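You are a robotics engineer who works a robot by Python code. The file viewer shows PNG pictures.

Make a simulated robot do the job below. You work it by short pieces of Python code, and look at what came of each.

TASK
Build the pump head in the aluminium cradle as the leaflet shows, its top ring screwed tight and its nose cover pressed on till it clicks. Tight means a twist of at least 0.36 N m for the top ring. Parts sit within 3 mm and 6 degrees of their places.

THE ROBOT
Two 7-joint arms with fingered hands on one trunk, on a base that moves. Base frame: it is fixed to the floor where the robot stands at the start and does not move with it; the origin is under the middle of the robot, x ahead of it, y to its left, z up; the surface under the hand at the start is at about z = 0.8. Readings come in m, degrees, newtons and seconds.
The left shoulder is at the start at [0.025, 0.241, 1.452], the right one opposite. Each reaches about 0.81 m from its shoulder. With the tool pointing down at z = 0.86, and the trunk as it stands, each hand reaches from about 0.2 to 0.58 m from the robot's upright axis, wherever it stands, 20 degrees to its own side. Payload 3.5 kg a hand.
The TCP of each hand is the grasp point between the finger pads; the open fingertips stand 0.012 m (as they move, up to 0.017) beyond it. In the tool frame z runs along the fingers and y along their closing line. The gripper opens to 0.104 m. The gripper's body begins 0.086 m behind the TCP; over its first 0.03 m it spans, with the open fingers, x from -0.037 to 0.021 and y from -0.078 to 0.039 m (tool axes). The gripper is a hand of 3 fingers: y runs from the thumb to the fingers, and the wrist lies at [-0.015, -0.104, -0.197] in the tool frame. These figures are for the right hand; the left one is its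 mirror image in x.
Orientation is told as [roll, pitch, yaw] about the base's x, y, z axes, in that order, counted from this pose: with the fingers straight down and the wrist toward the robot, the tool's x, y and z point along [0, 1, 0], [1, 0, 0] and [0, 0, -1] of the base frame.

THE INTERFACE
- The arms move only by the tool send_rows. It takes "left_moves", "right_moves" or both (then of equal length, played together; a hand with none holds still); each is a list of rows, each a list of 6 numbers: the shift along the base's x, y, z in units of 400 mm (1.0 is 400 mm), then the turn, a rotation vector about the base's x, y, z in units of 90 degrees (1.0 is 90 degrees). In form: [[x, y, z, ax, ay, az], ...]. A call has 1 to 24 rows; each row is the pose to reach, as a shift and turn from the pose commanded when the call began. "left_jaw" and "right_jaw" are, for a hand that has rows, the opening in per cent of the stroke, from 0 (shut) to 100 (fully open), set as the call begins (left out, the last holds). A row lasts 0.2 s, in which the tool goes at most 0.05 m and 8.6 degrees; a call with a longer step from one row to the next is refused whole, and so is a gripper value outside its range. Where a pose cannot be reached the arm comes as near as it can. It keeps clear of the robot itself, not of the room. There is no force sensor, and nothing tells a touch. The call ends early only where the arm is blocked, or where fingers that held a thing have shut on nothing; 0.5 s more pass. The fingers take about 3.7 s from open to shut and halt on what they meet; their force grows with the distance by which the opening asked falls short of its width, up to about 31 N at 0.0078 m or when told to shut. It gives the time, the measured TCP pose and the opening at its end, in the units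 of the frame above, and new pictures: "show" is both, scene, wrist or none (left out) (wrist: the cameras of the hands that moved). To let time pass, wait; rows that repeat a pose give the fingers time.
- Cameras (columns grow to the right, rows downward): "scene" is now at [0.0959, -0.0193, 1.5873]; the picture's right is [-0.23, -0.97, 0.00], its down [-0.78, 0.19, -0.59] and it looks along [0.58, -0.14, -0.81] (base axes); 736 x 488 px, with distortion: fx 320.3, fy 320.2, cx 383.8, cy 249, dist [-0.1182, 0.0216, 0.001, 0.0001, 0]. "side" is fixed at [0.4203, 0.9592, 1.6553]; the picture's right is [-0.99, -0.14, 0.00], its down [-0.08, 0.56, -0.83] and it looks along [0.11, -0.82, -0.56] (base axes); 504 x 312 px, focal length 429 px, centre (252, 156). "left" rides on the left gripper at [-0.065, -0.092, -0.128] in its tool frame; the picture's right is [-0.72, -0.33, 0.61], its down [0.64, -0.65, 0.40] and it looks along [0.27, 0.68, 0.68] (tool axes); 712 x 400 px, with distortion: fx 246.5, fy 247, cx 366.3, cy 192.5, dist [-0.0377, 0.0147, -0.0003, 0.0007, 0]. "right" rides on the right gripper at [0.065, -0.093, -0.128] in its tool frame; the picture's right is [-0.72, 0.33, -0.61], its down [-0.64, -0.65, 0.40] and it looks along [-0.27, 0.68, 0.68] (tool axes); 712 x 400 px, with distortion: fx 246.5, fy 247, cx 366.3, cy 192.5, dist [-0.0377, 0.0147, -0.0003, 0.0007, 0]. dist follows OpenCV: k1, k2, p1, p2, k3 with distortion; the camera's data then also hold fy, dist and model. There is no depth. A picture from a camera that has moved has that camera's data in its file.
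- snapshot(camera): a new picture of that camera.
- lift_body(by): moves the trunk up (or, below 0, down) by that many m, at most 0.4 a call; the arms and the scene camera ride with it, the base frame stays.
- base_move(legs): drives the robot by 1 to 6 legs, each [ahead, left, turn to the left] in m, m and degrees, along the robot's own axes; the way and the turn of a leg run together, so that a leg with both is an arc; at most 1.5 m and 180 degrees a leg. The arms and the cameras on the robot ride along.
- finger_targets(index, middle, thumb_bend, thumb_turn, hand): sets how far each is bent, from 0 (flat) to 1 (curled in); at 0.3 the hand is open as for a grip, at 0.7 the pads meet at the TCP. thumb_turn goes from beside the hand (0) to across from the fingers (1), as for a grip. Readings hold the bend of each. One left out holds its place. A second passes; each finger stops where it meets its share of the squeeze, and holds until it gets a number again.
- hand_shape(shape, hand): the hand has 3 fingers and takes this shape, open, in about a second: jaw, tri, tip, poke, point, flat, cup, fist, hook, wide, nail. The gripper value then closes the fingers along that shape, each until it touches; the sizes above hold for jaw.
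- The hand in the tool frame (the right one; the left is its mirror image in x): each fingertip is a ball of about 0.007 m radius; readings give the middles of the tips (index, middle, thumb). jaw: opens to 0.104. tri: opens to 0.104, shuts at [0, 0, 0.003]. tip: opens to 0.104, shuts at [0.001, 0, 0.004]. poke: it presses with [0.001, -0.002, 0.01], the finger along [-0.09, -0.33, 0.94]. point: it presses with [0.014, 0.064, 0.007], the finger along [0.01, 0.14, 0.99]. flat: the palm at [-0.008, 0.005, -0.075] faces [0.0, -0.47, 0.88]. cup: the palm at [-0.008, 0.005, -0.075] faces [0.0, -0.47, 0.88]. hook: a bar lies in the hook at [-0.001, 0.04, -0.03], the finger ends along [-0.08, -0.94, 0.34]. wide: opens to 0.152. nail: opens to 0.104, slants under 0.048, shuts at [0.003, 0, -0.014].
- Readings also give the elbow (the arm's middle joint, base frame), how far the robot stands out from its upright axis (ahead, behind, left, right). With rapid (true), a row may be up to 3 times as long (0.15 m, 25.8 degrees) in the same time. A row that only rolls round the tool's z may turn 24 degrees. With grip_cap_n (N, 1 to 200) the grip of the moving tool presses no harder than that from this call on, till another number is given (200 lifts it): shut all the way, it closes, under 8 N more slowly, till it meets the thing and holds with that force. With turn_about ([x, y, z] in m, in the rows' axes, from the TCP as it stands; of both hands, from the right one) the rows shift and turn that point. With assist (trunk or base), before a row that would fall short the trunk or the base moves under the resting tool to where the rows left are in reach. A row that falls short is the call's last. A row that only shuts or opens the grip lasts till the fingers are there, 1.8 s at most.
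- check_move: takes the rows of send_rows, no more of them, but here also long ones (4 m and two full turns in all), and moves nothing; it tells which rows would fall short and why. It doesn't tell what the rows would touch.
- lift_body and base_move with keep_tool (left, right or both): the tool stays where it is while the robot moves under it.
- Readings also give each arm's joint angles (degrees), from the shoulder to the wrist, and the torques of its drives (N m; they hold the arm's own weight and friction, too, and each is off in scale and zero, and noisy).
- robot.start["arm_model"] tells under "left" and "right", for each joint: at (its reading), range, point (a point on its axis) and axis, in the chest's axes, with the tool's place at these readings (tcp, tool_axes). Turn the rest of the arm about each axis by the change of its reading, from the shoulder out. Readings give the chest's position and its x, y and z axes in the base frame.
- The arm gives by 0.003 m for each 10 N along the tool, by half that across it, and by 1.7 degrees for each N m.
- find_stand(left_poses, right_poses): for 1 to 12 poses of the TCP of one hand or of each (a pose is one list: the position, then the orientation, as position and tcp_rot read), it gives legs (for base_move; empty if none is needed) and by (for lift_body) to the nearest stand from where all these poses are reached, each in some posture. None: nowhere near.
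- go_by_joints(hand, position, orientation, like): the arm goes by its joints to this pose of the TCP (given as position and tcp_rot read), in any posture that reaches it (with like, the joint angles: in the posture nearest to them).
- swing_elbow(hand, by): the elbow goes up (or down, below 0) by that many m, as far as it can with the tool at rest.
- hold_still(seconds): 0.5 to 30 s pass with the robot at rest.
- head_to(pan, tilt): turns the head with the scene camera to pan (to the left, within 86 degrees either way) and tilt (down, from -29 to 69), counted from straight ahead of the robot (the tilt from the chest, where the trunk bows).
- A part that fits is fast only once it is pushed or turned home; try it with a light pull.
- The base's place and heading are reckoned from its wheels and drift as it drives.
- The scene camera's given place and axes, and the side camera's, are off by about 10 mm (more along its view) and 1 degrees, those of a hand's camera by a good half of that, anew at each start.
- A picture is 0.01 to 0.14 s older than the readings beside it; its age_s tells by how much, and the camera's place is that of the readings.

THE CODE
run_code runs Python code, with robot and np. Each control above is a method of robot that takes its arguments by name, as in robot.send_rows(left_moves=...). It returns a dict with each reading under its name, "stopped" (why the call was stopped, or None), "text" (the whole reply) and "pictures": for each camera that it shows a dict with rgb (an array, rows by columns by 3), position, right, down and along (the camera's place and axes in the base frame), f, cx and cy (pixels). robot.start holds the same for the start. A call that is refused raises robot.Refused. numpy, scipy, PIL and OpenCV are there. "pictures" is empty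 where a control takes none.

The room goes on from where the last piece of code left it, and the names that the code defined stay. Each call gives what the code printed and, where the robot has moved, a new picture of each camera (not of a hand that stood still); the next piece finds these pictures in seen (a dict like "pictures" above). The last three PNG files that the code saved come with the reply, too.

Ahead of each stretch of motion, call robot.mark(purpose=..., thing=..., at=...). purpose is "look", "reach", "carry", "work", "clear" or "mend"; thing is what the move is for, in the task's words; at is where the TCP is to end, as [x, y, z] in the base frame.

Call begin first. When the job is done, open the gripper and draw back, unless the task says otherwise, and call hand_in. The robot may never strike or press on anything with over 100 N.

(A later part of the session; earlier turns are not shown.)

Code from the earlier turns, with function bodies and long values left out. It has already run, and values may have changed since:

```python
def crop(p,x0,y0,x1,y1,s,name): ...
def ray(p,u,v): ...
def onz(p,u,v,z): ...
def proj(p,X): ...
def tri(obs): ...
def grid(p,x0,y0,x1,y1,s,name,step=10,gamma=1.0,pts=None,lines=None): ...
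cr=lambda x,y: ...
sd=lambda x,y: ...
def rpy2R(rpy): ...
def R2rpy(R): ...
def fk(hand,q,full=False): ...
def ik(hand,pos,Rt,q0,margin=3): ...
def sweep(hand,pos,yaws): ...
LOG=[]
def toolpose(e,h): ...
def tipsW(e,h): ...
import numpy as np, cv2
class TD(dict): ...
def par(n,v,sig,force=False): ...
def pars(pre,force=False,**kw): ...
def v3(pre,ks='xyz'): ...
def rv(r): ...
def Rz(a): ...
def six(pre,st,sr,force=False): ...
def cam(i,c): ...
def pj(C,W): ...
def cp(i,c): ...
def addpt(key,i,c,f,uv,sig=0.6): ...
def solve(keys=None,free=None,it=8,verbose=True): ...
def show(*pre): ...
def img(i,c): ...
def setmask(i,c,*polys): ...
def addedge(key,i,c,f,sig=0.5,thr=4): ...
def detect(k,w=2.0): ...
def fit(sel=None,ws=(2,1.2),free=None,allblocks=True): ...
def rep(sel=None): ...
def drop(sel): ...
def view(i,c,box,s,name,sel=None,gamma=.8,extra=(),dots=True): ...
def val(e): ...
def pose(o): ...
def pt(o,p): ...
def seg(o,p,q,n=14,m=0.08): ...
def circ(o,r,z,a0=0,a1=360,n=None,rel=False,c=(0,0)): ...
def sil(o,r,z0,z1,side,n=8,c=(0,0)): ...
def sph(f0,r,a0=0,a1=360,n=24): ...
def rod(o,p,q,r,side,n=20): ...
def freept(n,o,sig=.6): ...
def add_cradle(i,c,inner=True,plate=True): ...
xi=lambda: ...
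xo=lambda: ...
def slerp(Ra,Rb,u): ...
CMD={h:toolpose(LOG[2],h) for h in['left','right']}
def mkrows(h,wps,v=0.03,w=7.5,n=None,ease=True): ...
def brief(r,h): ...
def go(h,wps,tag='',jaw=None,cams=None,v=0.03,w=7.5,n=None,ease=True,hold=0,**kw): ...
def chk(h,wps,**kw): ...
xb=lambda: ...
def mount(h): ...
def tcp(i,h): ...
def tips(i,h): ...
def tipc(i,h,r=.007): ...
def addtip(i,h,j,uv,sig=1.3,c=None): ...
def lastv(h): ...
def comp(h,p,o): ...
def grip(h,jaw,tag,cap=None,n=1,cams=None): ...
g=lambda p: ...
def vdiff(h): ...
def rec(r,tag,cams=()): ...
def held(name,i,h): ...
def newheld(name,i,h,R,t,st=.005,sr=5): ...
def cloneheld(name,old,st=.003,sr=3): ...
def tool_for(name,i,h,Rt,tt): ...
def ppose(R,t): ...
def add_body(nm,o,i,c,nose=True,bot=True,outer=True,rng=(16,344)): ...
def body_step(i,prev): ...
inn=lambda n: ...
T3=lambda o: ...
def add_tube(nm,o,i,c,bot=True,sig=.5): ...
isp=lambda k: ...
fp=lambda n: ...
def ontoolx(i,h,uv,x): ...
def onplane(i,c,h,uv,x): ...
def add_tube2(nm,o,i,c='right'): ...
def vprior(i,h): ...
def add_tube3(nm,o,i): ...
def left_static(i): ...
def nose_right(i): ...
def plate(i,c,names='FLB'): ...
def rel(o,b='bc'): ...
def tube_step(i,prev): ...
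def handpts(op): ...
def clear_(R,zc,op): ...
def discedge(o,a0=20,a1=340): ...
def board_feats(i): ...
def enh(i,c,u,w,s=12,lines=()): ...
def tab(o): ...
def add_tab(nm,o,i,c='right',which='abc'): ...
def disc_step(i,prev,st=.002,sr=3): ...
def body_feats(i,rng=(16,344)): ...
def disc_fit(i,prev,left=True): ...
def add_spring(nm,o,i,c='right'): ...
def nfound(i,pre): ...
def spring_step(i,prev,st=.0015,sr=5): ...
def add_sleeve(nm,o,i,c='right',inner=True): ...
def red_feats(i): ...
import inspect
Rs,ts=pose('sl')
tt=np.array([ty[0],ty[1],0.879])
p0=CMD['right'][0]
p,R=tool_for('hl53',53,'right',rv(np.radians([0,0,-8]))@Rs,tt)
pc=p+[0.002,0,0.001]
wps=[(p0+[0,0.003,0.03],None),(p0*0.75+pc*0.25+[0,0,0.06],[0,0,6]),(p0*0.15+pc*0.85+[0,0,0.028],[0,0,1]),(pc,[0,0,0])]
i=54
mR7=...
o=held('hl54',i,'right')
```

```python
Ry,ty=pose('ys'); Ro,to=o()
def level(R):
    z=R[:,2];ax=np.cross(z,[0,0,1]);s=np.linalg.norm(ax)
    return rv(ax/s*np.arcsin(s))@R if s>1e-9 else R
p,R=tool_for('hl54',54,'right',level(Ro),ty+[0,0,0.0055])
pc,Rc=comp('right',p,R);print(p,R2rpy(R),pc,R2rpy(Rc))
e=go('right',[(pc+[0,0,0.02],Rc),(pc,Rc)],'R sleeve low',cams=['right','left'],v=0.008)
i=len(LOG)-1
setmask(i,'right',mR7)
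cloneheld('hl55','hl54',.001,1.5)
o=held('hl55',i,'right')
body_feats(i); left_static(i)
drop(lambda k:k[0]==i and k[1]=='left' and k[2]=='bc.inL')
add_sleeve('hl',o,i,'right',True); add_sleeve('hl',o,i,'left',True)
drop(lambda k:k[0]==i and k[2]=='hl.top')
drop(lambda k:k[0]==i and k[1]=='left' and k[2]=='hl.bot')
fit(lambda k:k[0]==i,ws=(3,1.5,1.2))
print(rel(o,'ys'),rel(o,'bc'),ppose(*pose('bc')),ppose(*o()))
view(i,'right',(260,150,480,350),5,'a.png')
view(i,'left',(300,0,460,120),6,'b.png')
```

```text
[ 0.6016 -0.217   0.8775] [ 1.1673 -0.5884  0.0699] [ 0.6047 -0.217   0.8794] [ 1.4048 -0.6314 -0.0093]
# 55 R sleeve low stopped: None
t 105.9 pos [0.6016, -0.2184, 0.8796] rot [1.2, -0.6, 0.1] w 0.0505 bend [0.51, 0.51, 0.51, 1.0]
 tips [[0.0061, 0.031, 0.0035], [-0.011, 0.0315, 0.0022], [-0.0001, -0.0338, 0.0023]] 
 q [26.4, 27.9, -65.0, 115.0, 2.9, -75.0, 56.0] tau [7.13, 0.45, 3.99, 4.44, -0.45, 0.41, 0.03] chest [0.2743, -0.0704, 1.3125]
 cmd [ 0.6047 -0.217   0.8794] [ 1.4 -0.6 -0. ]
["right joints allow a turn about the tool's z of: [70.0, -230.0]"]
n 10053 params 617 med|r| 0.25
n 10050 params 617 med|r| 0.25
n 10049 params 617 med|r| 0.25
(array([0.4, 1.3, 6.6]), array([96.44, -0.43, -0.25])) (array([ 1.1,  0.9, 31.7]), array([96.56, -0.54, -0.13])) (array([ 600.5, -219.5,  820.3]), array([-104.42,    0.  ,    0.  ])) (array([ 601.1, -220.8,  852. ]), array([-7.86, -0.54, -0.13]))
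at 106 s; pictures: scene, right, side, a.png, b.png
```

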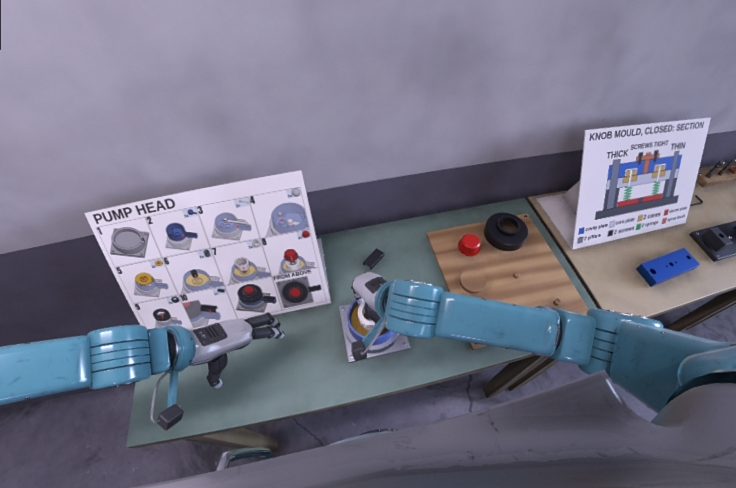

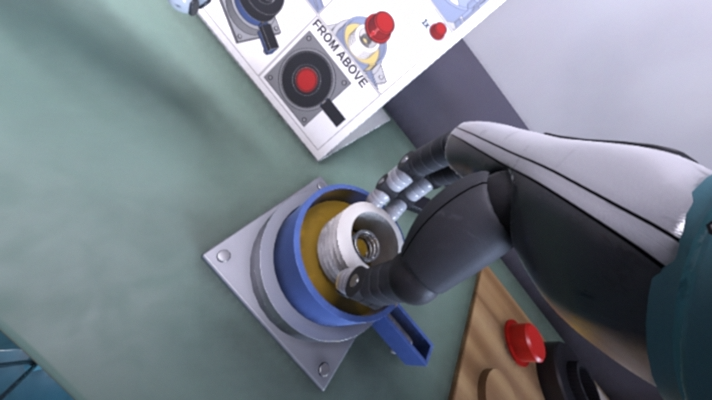

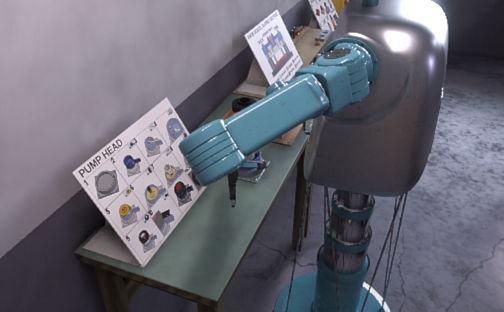

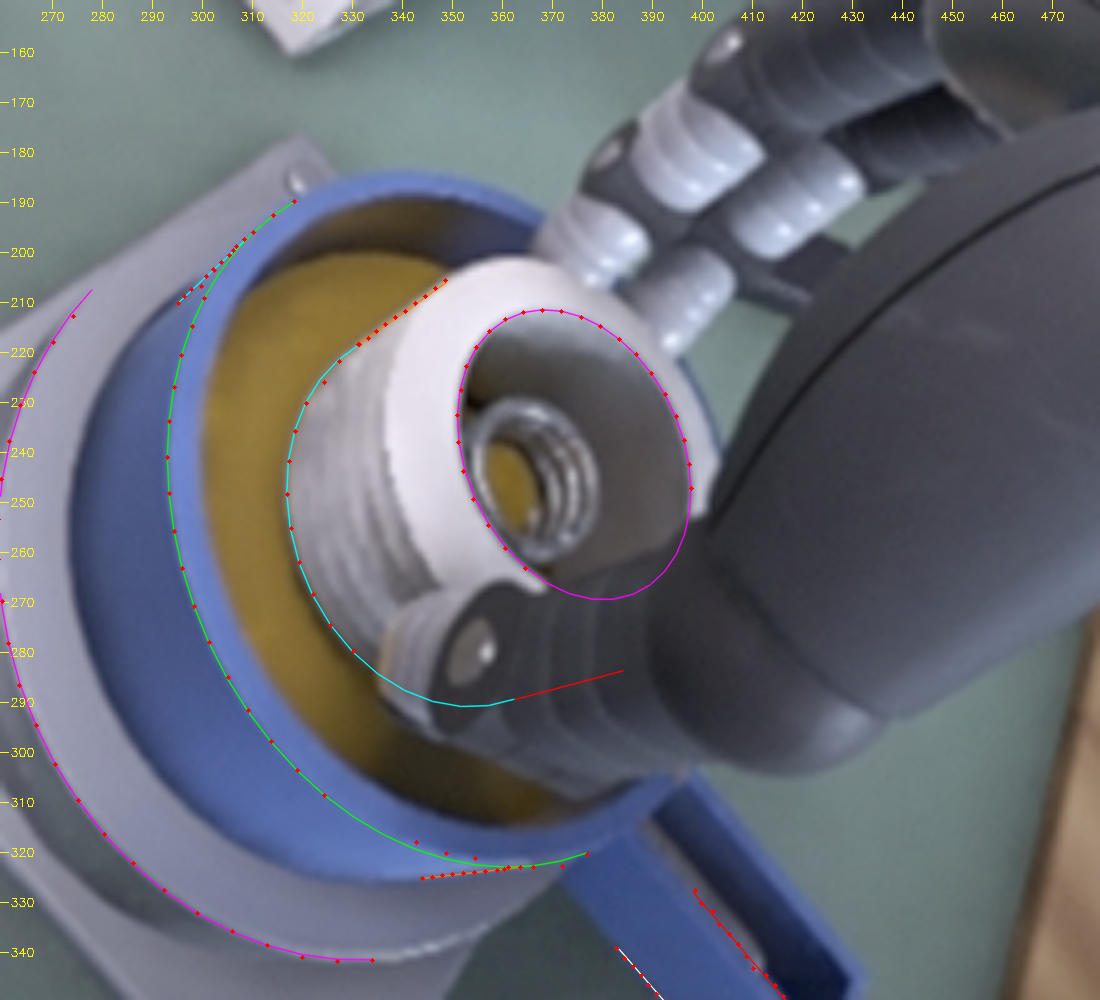

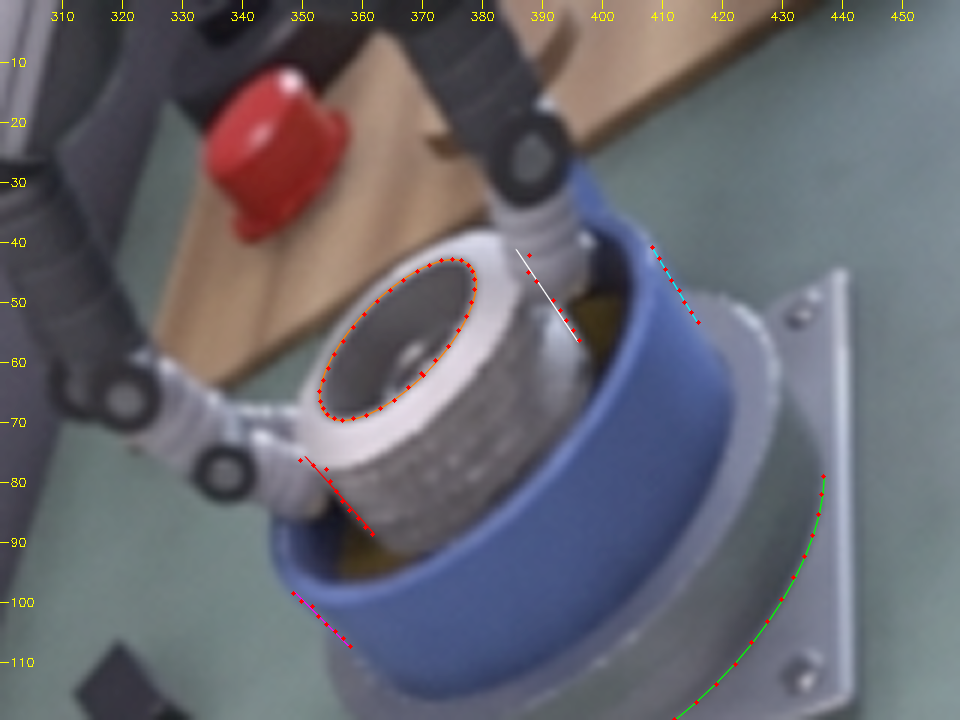

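```python
pc,Rc=CMD['right']
d=np.array([-0.0009,0.0009,0])
e=go('right',[(pc+d+[0,0,-0.0025],Rc),(pc+d+[0,0,-0.0072],Rc)],'R sleeve down',cams=['right','left'],v=0.003)
def sleevefit(name,old,st=.001,sr=1.5):
    i=len(LOG)-1
    setmask(i,'right',mR7)
    cloneheld(name,old,st,sr)
    o=held(name,i,'right')
    body_feats(i); left_static(i)
    drop(lambda k:k[0]==i and k[1]=='left' and k[2]=='bc.inL')
    add_sleeve('hl',o,i,'right',True); add_sleeve('hl',o,i,'left',True)
    drop(lambda k:k[0]==i and k[2]=='hl.top')
    drop(lambda k:k[0]==i and k[1]=='left' and k[2]=='hl.bot')
    fit(lambda k:k[0]==i,ws=(3,1.5,1.2))
    print(rel(o,'ys'),rel(o,'bc'),ppose(*pose('bc')),ppose(*o()))
    view(i,'right',(260,150,480,350),5,'a.png')
    view(i,'left',(300,0,460,120),6,'b.png')
    return o
o=sleevefit('hl56','hl55',.002,3)
```

```text
# 56 R sleeve down stopped: None
t 106.9 pos [0.6015, -0.2152, 0.8747] rot [1.1, -0.7, 0.1] w 0.0498 bend [0.51, 0.51, 0.51, 0.99]
 tips [[0.0061, 0.031, 0.0035], [-0.0113, 0.0325, 0.0038], [0.0012, -0.0346, 0.0015]] 
 q [26.1, 27.5, -65.2, 114.2, 2.2, -74.3, 56.2] tau [6.31, 0.24, 3.45, 2.89, -0.12, -0.09, -0.06] chest [0.2738, -0.0703, 1.3127]
 cmd [ 0.6038 -0.2161  0.8722] [ 1.4 -0.6 -0. ]
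["right joints allow a turn about the tool's z of: [70.0, -230.0]"]
n 10303 params 635 med|r| 0.25
n 10298 params 635 med|r| 0.25
n 10295 params 635 med|r| 0.25
(array([-1.7,  0.1,  2.5]), array([96.42,  0.03,  0.38])) (array([-0.9, -0.3, 27.6]), array([96.53, -0.08,  0.5 ])) (array([ 600.5, -219.5,  820.3]), array([-104.42,    0.  ,    0.  ])) (array([ 600.5, -218.5,  847.8]), array([-7.89, -0.08,  0.5 ]))
at 107 s; pictures: scene, right, side, a.png, b.png
```

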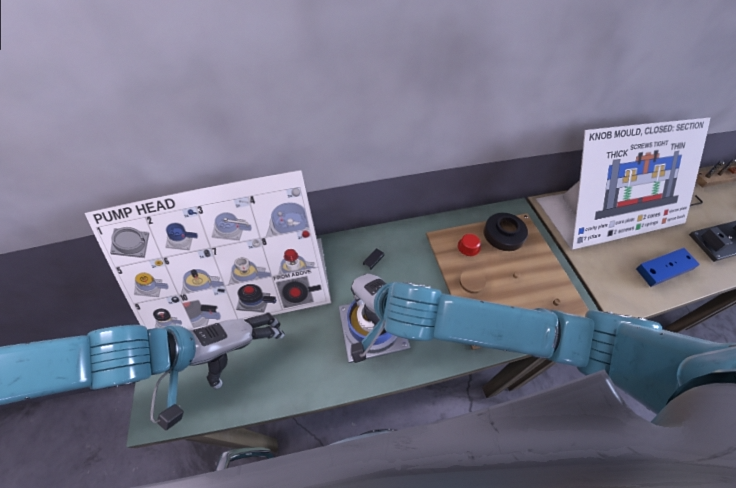

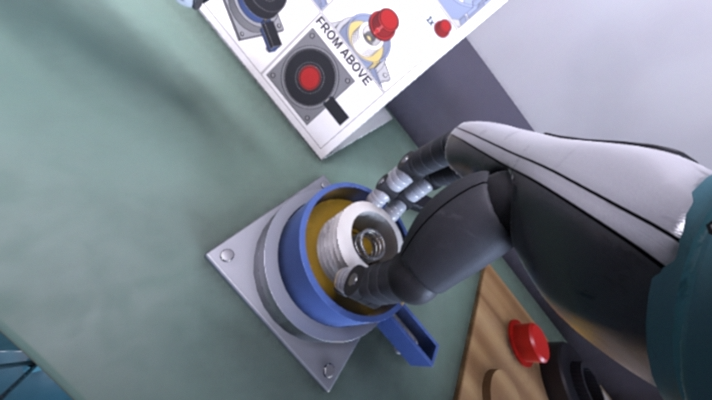

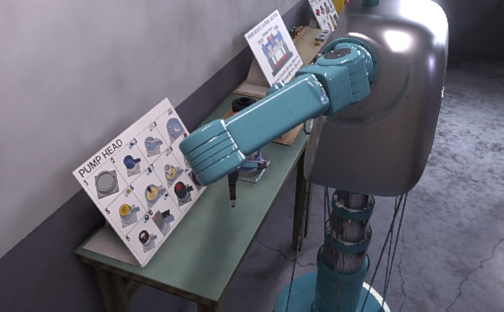

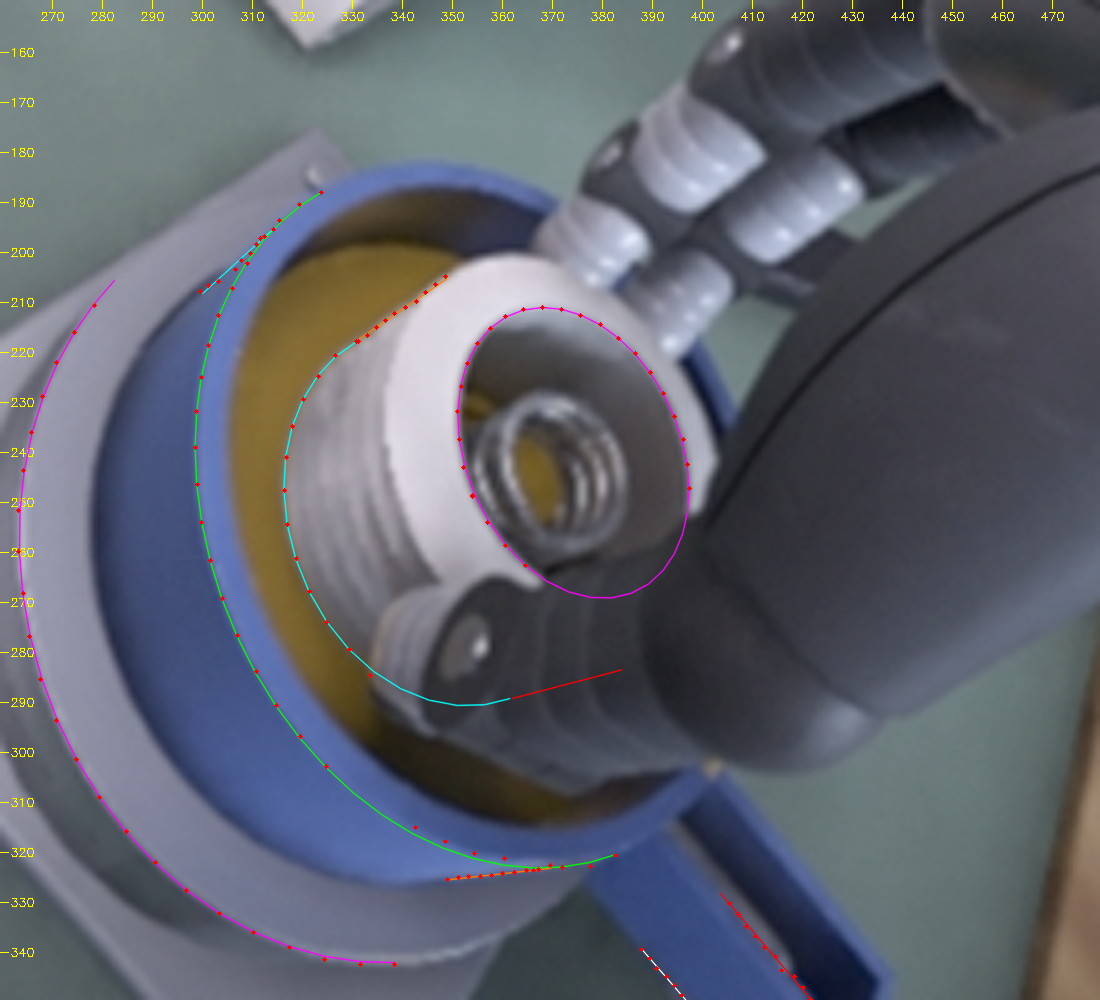

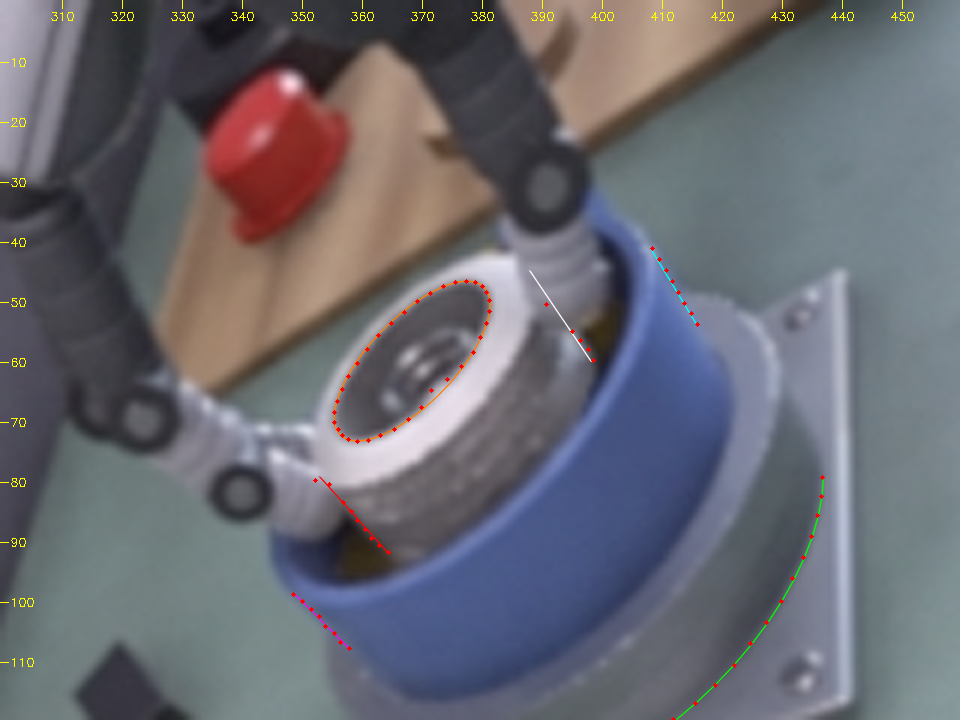

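```python
pc,Rc=CMD['right']
e=go('right',[(pc+[-0.0002,-0.0008,0.0012],Rc),(pc+[-0.0004,-0.0016,0.0010],Rc),(pc+[-0.0004,-0.0016,-0.0006],Rc)],'R sleeve ease',cams=['right','left'],n=3,ease=False)
o=sleevefit('hl57','hl56',.002,3)
```

```text
# 57 R sleeve ease stopped: None
t 108.1 pos [0.6015, -0.2174, 0.8744] rot [1.2, -0.8, 0.1] w 0.0499 bend [0.51, 0.51, 0.51, 1.0]
 tips [[0.0061, 0.031, 0.0035], [-0.0113, 0.0325, 0.0038], [0.0012, -0.0346, 0.0015]] 
 q [26.0, 27.7, -65.1, 114.2, 2.3, -74.0, 56.1] tau [5.86, 1.41, 2.91, 2.67, -0.01, -0.18, -0.06] chest [0.2739, -0.0702, 1.3126]
 cmd [ 0.6034 -0.2177  0.8716] [ 1.4 -0.6 -0. ]
["right joints allow a turn about the tool's z of: [70.0, -230.0]"]
n 10552 params 653 med|r| 0.25
n 10549 params 653 med|r| 0.25
n 10546 params 653 med|r| 0.25
(array([-0.4,  0.8,  2.4]), array([96.47,  0.41,  0.48])) (array([ 0.3,  0.5, 27.6]), array([96.58,  0.3 ,  0.59])) (array([ 600.5, -219.5,  820.2]), array([-104.42,    0.  ,    0.  ])) (array([ 600.9, -219.9,  847.8]), array([-7.84,  0.3 ,  0.59]))
at 108 s; pictures: scene, side, a.png, b.png
```

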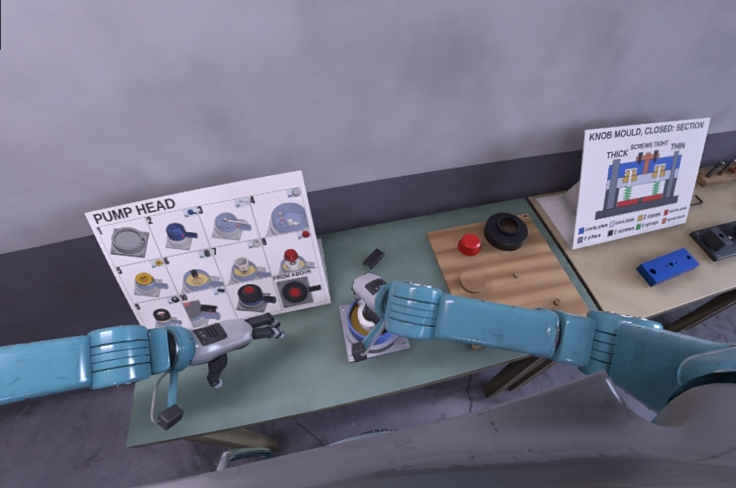

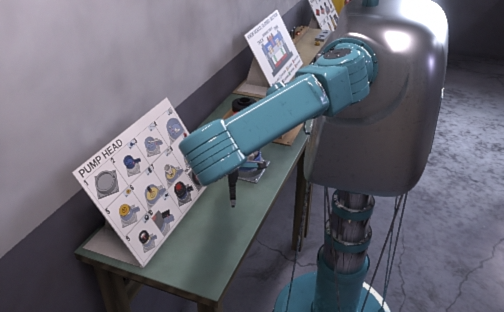

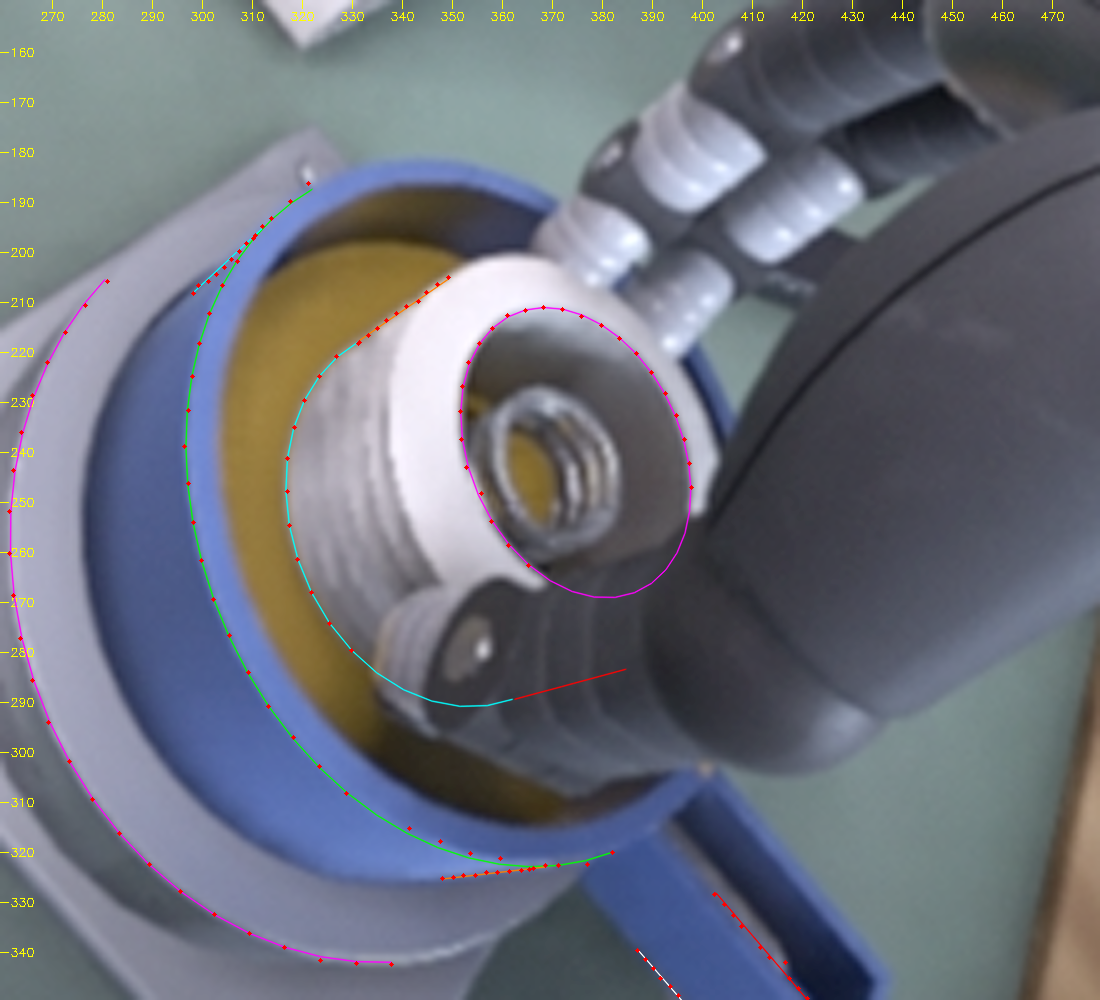

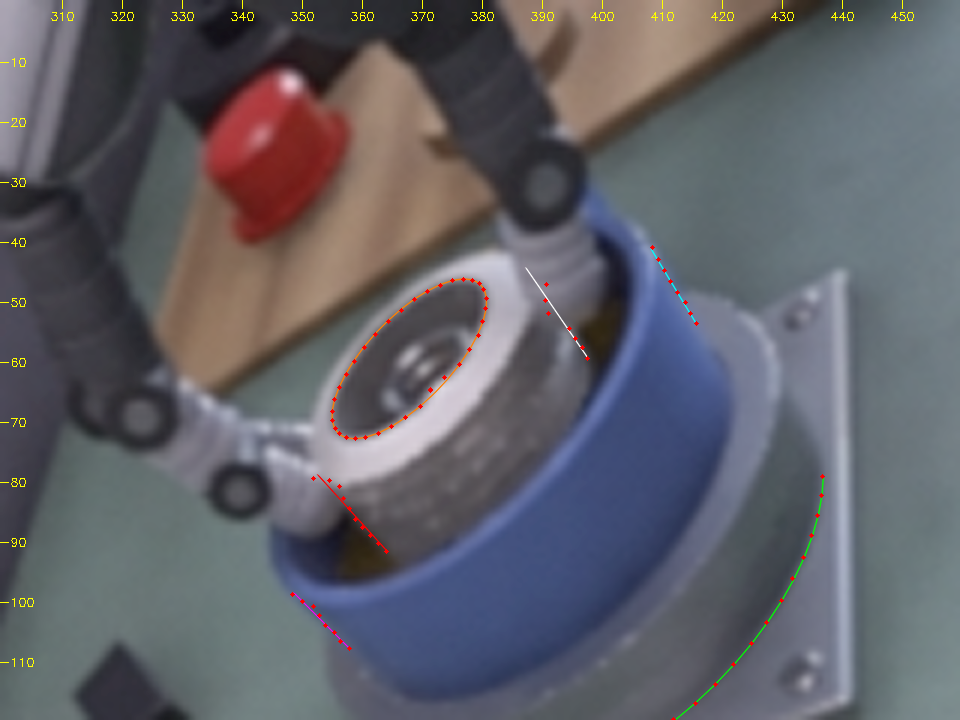

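```python
for k in range(34,58): print(k,LOG[k]['tag'],list(LOG[k]['pictures'].keys()))
```

```text
34 R at pin ['right', 'scene']
35 R grip disc ['right']
36 R lift disc ['right', 'scene']
37 R disc over body ['right', 'scene', 'left']
38 R disc at rim ['right', 'left']
39 R disc entering ['right', 'left']
40 R disc down ['right', 'left']
41 R release disc []
42 R out ['right', 'left']
43 R above spring ['right', 'scene', 'left']
44 R at spring ['right']
45 R grip spring ['right', 'scene']
46 R spring over pin ['right', 'scene', 'left']
47 R spring on pin ['right', 'left']
48 R spring down []
49 R release spring []
50 R out ['right', 'left']
51 R above sleeve ['right', 'scene', 'left']
52 R at sleeve ['right']
53 R grip sleeve ['right', 'scene']
54 R sleeve above spring ['right', 'left', 'scene']
55 R sleeve low ['right', 'left']
56 R sleeve down ['right', 'left']
57 R sleeve ease ['right', 'left']
at 108 s; pictures: none, as the robot has not moved
```

```python
view(42,'right',(270,195,400,325),8,'a.png',sel=lambda k:False)
view(36,'right',(290,180,420,310),8,'b.png',sel=lambda k:False)
view(50,'right',(270,195,400,325),8,'c.png',sel=lambda k:False)
```

```text
at 108 s; pictures: a.png, b.png, c.png
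```

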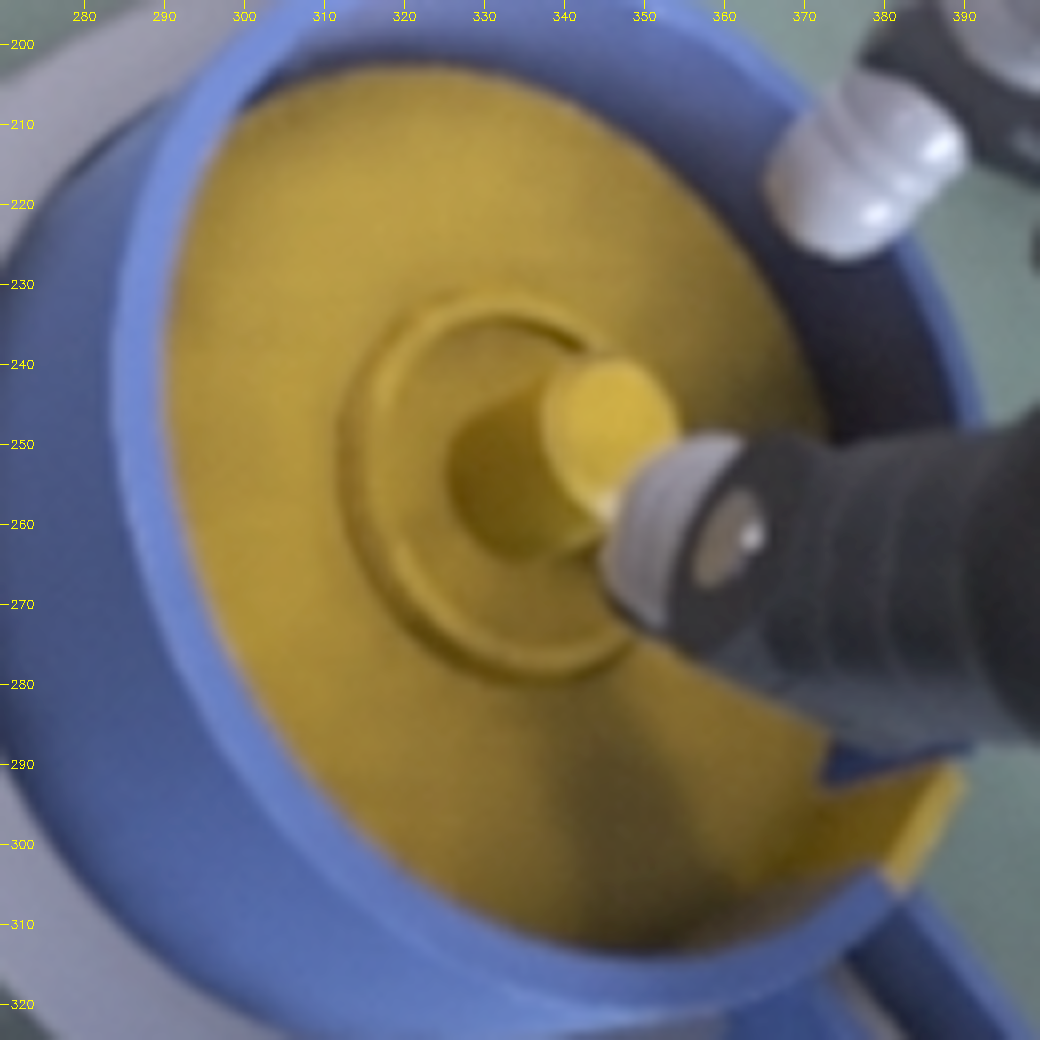

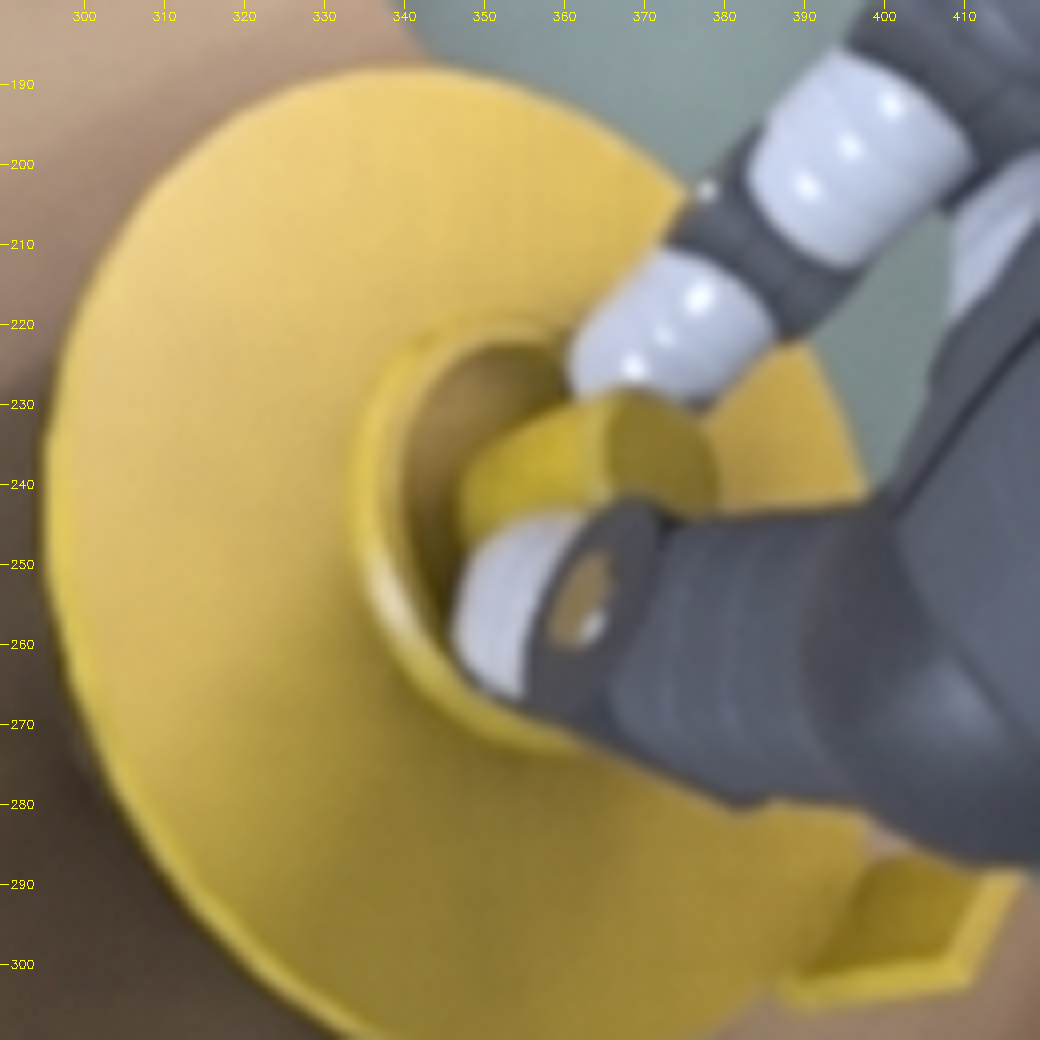

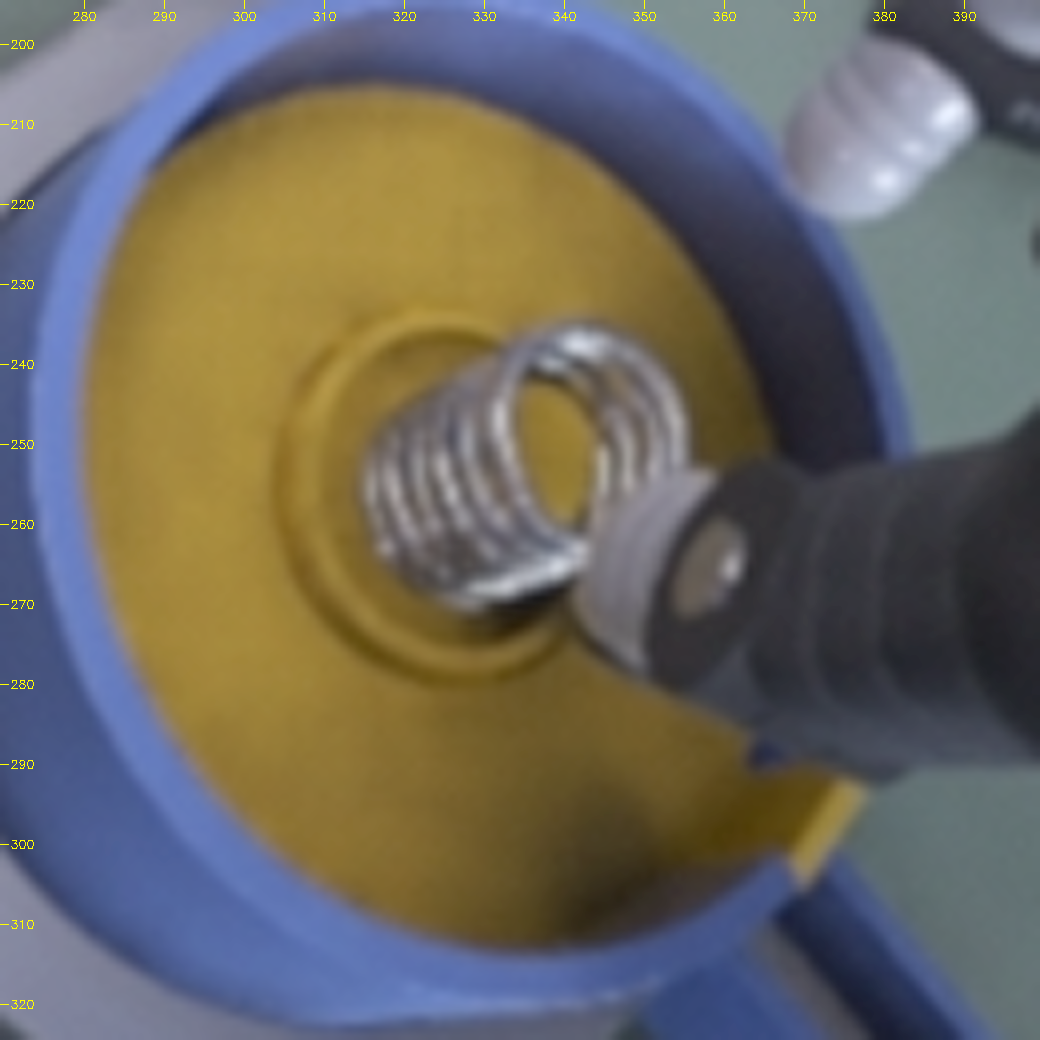

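```python
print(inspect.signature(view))
ex=[circ('ys',0.0199,0,n=72),circ('ys',0.017,0.003,n=72)]
try:
    view(50,'right',(295,220,365,290),14,'a.png',sel=lambda k:False,extra=ex)
    view(42,'right',(300,220,370,290),14,'b.png',sel=lambda k:False,extra=ex)
except Exception as ee: print(ee)
view(57,'right',(335,200,410,275),14,'c.png',sel=lambda k:False,gamma=0.55,extra=[circ(o,'S.ri',0,n=72),circ('ys',0.017,0.003,n=72),circ('ys','Y.pr','Y.ph',n=36)])
```

```text
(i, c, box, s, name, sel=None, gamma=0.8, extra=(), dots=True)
at 108 s; pictures: a.png, b.png, c.png
```

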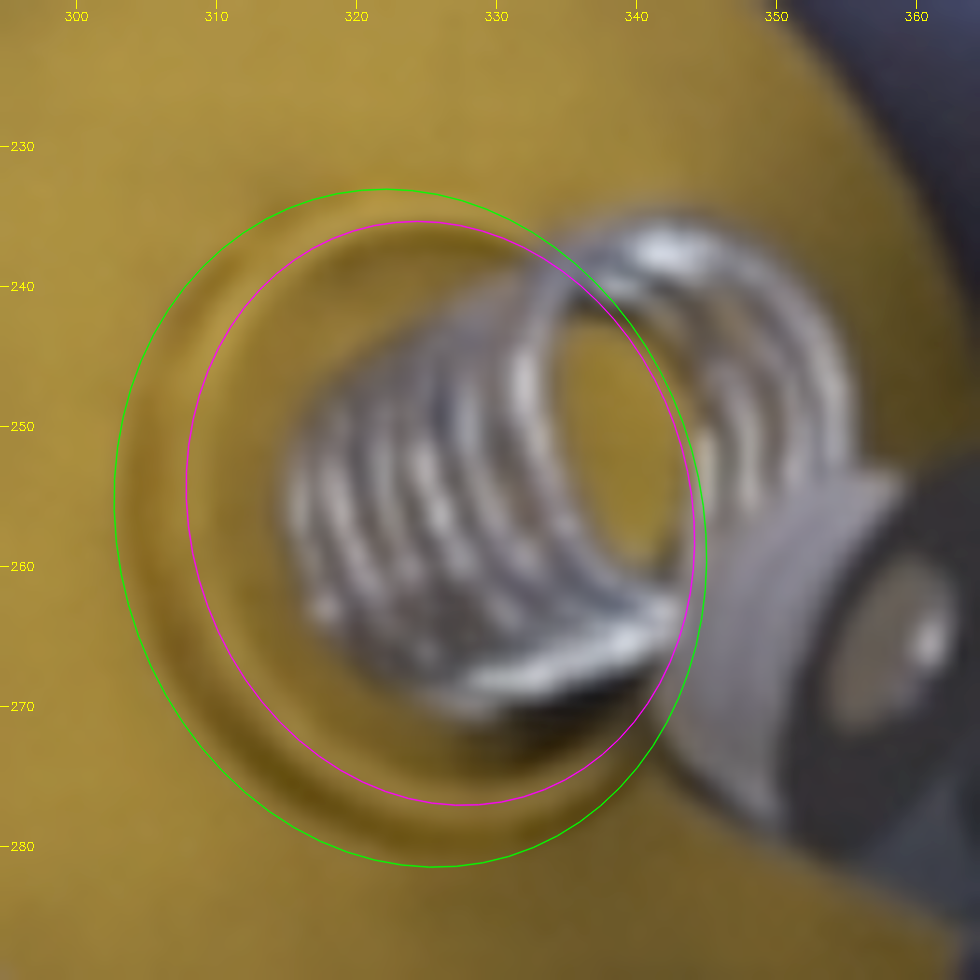

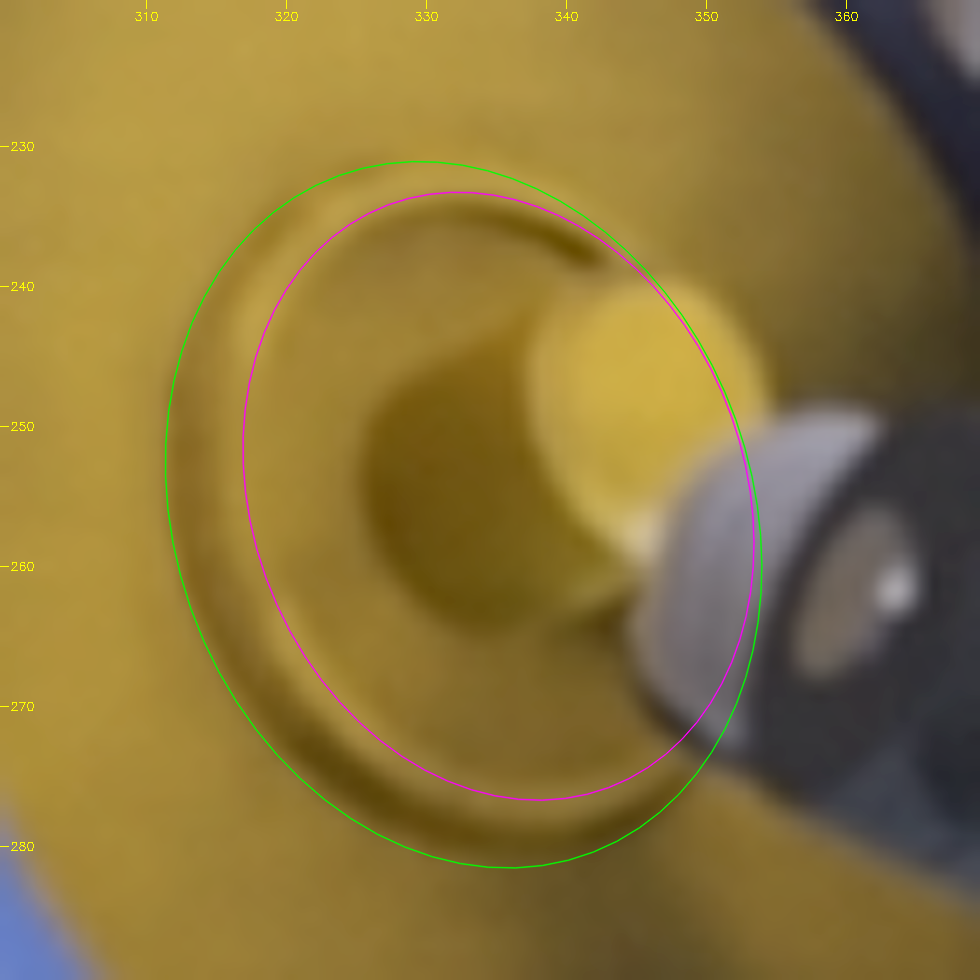

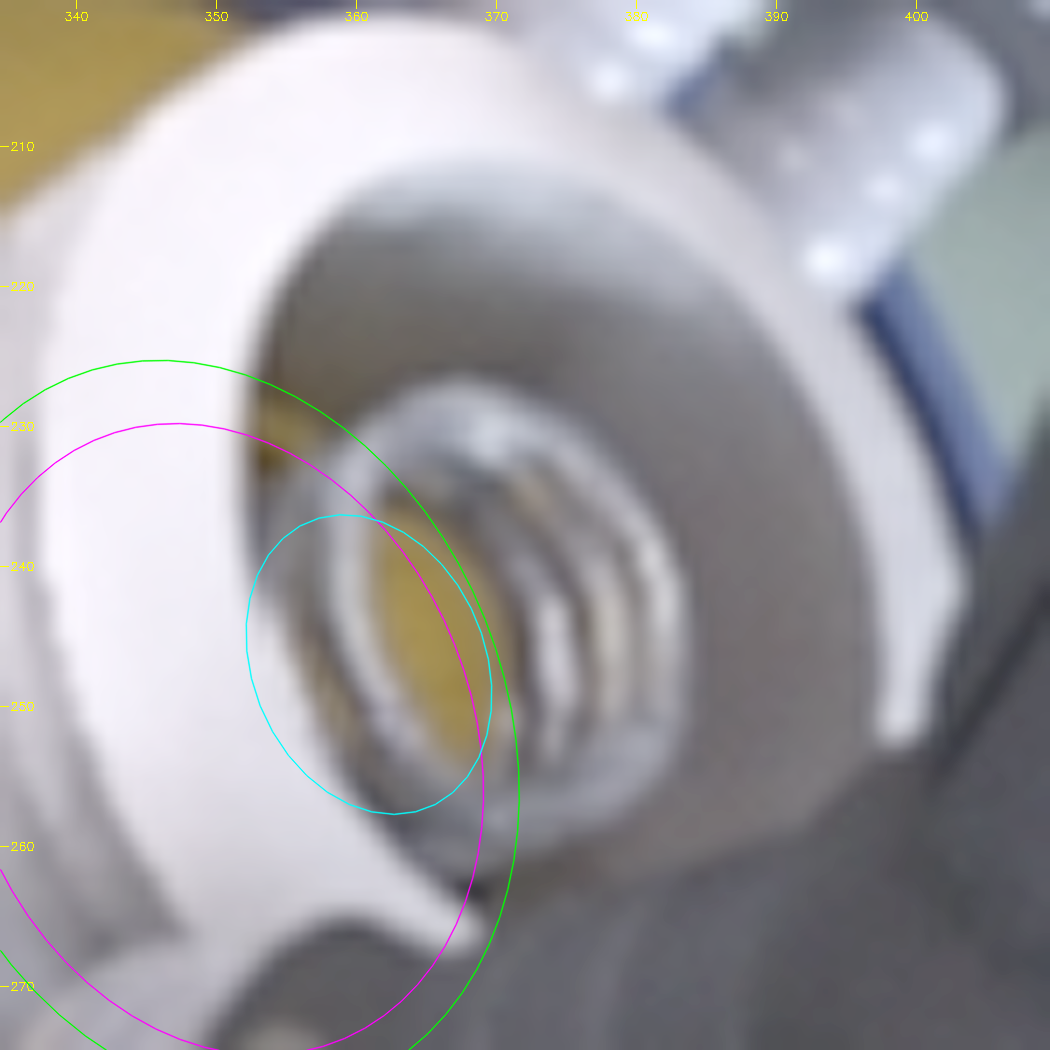

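```python
pc,Rc=CMD['right']
e=go('right',[(pc+[-0.0007,0,0.0008],Rc),(pc+[-0.0014,0,0.0006],Rc),(pc+[-0.0014,0,0.0],Rc)],'R sleeve ease2',cams=['right','left'],n=3,ease=False)
o=sleevefit('hl58','hl57',.002,3)
```

```text
# 58 R sleeve ease2 stopped: None
t 108.9 pos [0.6011, -0.2178, 0.8749] rot [1.2, -0.8, 0.1] w 0.0499 bend [0.51, 0.51, 0.51, 1.0]
 tips [[0.0061, 0.031, 0.0035], [-0.0113, 0.0325, 0.0038], [-0.0001, -0.0339, 0.0028]] 
 q [25.8, 27.9, -65.1, 114.5, 2.1, -74.1, 56.2] tau [5.23, 0.51, 2.3, 2.24, -0.09, -0.24, -0.05] chest [0.274, -0.0702, 1.3126]
 cmd [ 0.602  -0.2177  0.8716] [ 1.4 -0.6 -0. ]
["right joints allow a turn about the tool's z of: [70.0, -230.0]"]
n 10801 params 671 med|r| 0.25
n 10798 params 671 med|r| 0.25
n 10794 params 671 med|r| 0.25
(array([0.7, 0. , 2.5]), array([96.44,  0.56,  0.51])) (array([ 1.4, -0.4, 27.6]), array([96.55,  0.45,  0.62])) (array([ 600.5, -219.5,  820.2]), array([-104.41,    0.  ,    0.  ])) (array([ 599.8, -220.8,  847.8]), array([-7.86,  0.45,  0.62]))
at 109 s; pictures: scene, side, a.png, b.png
```

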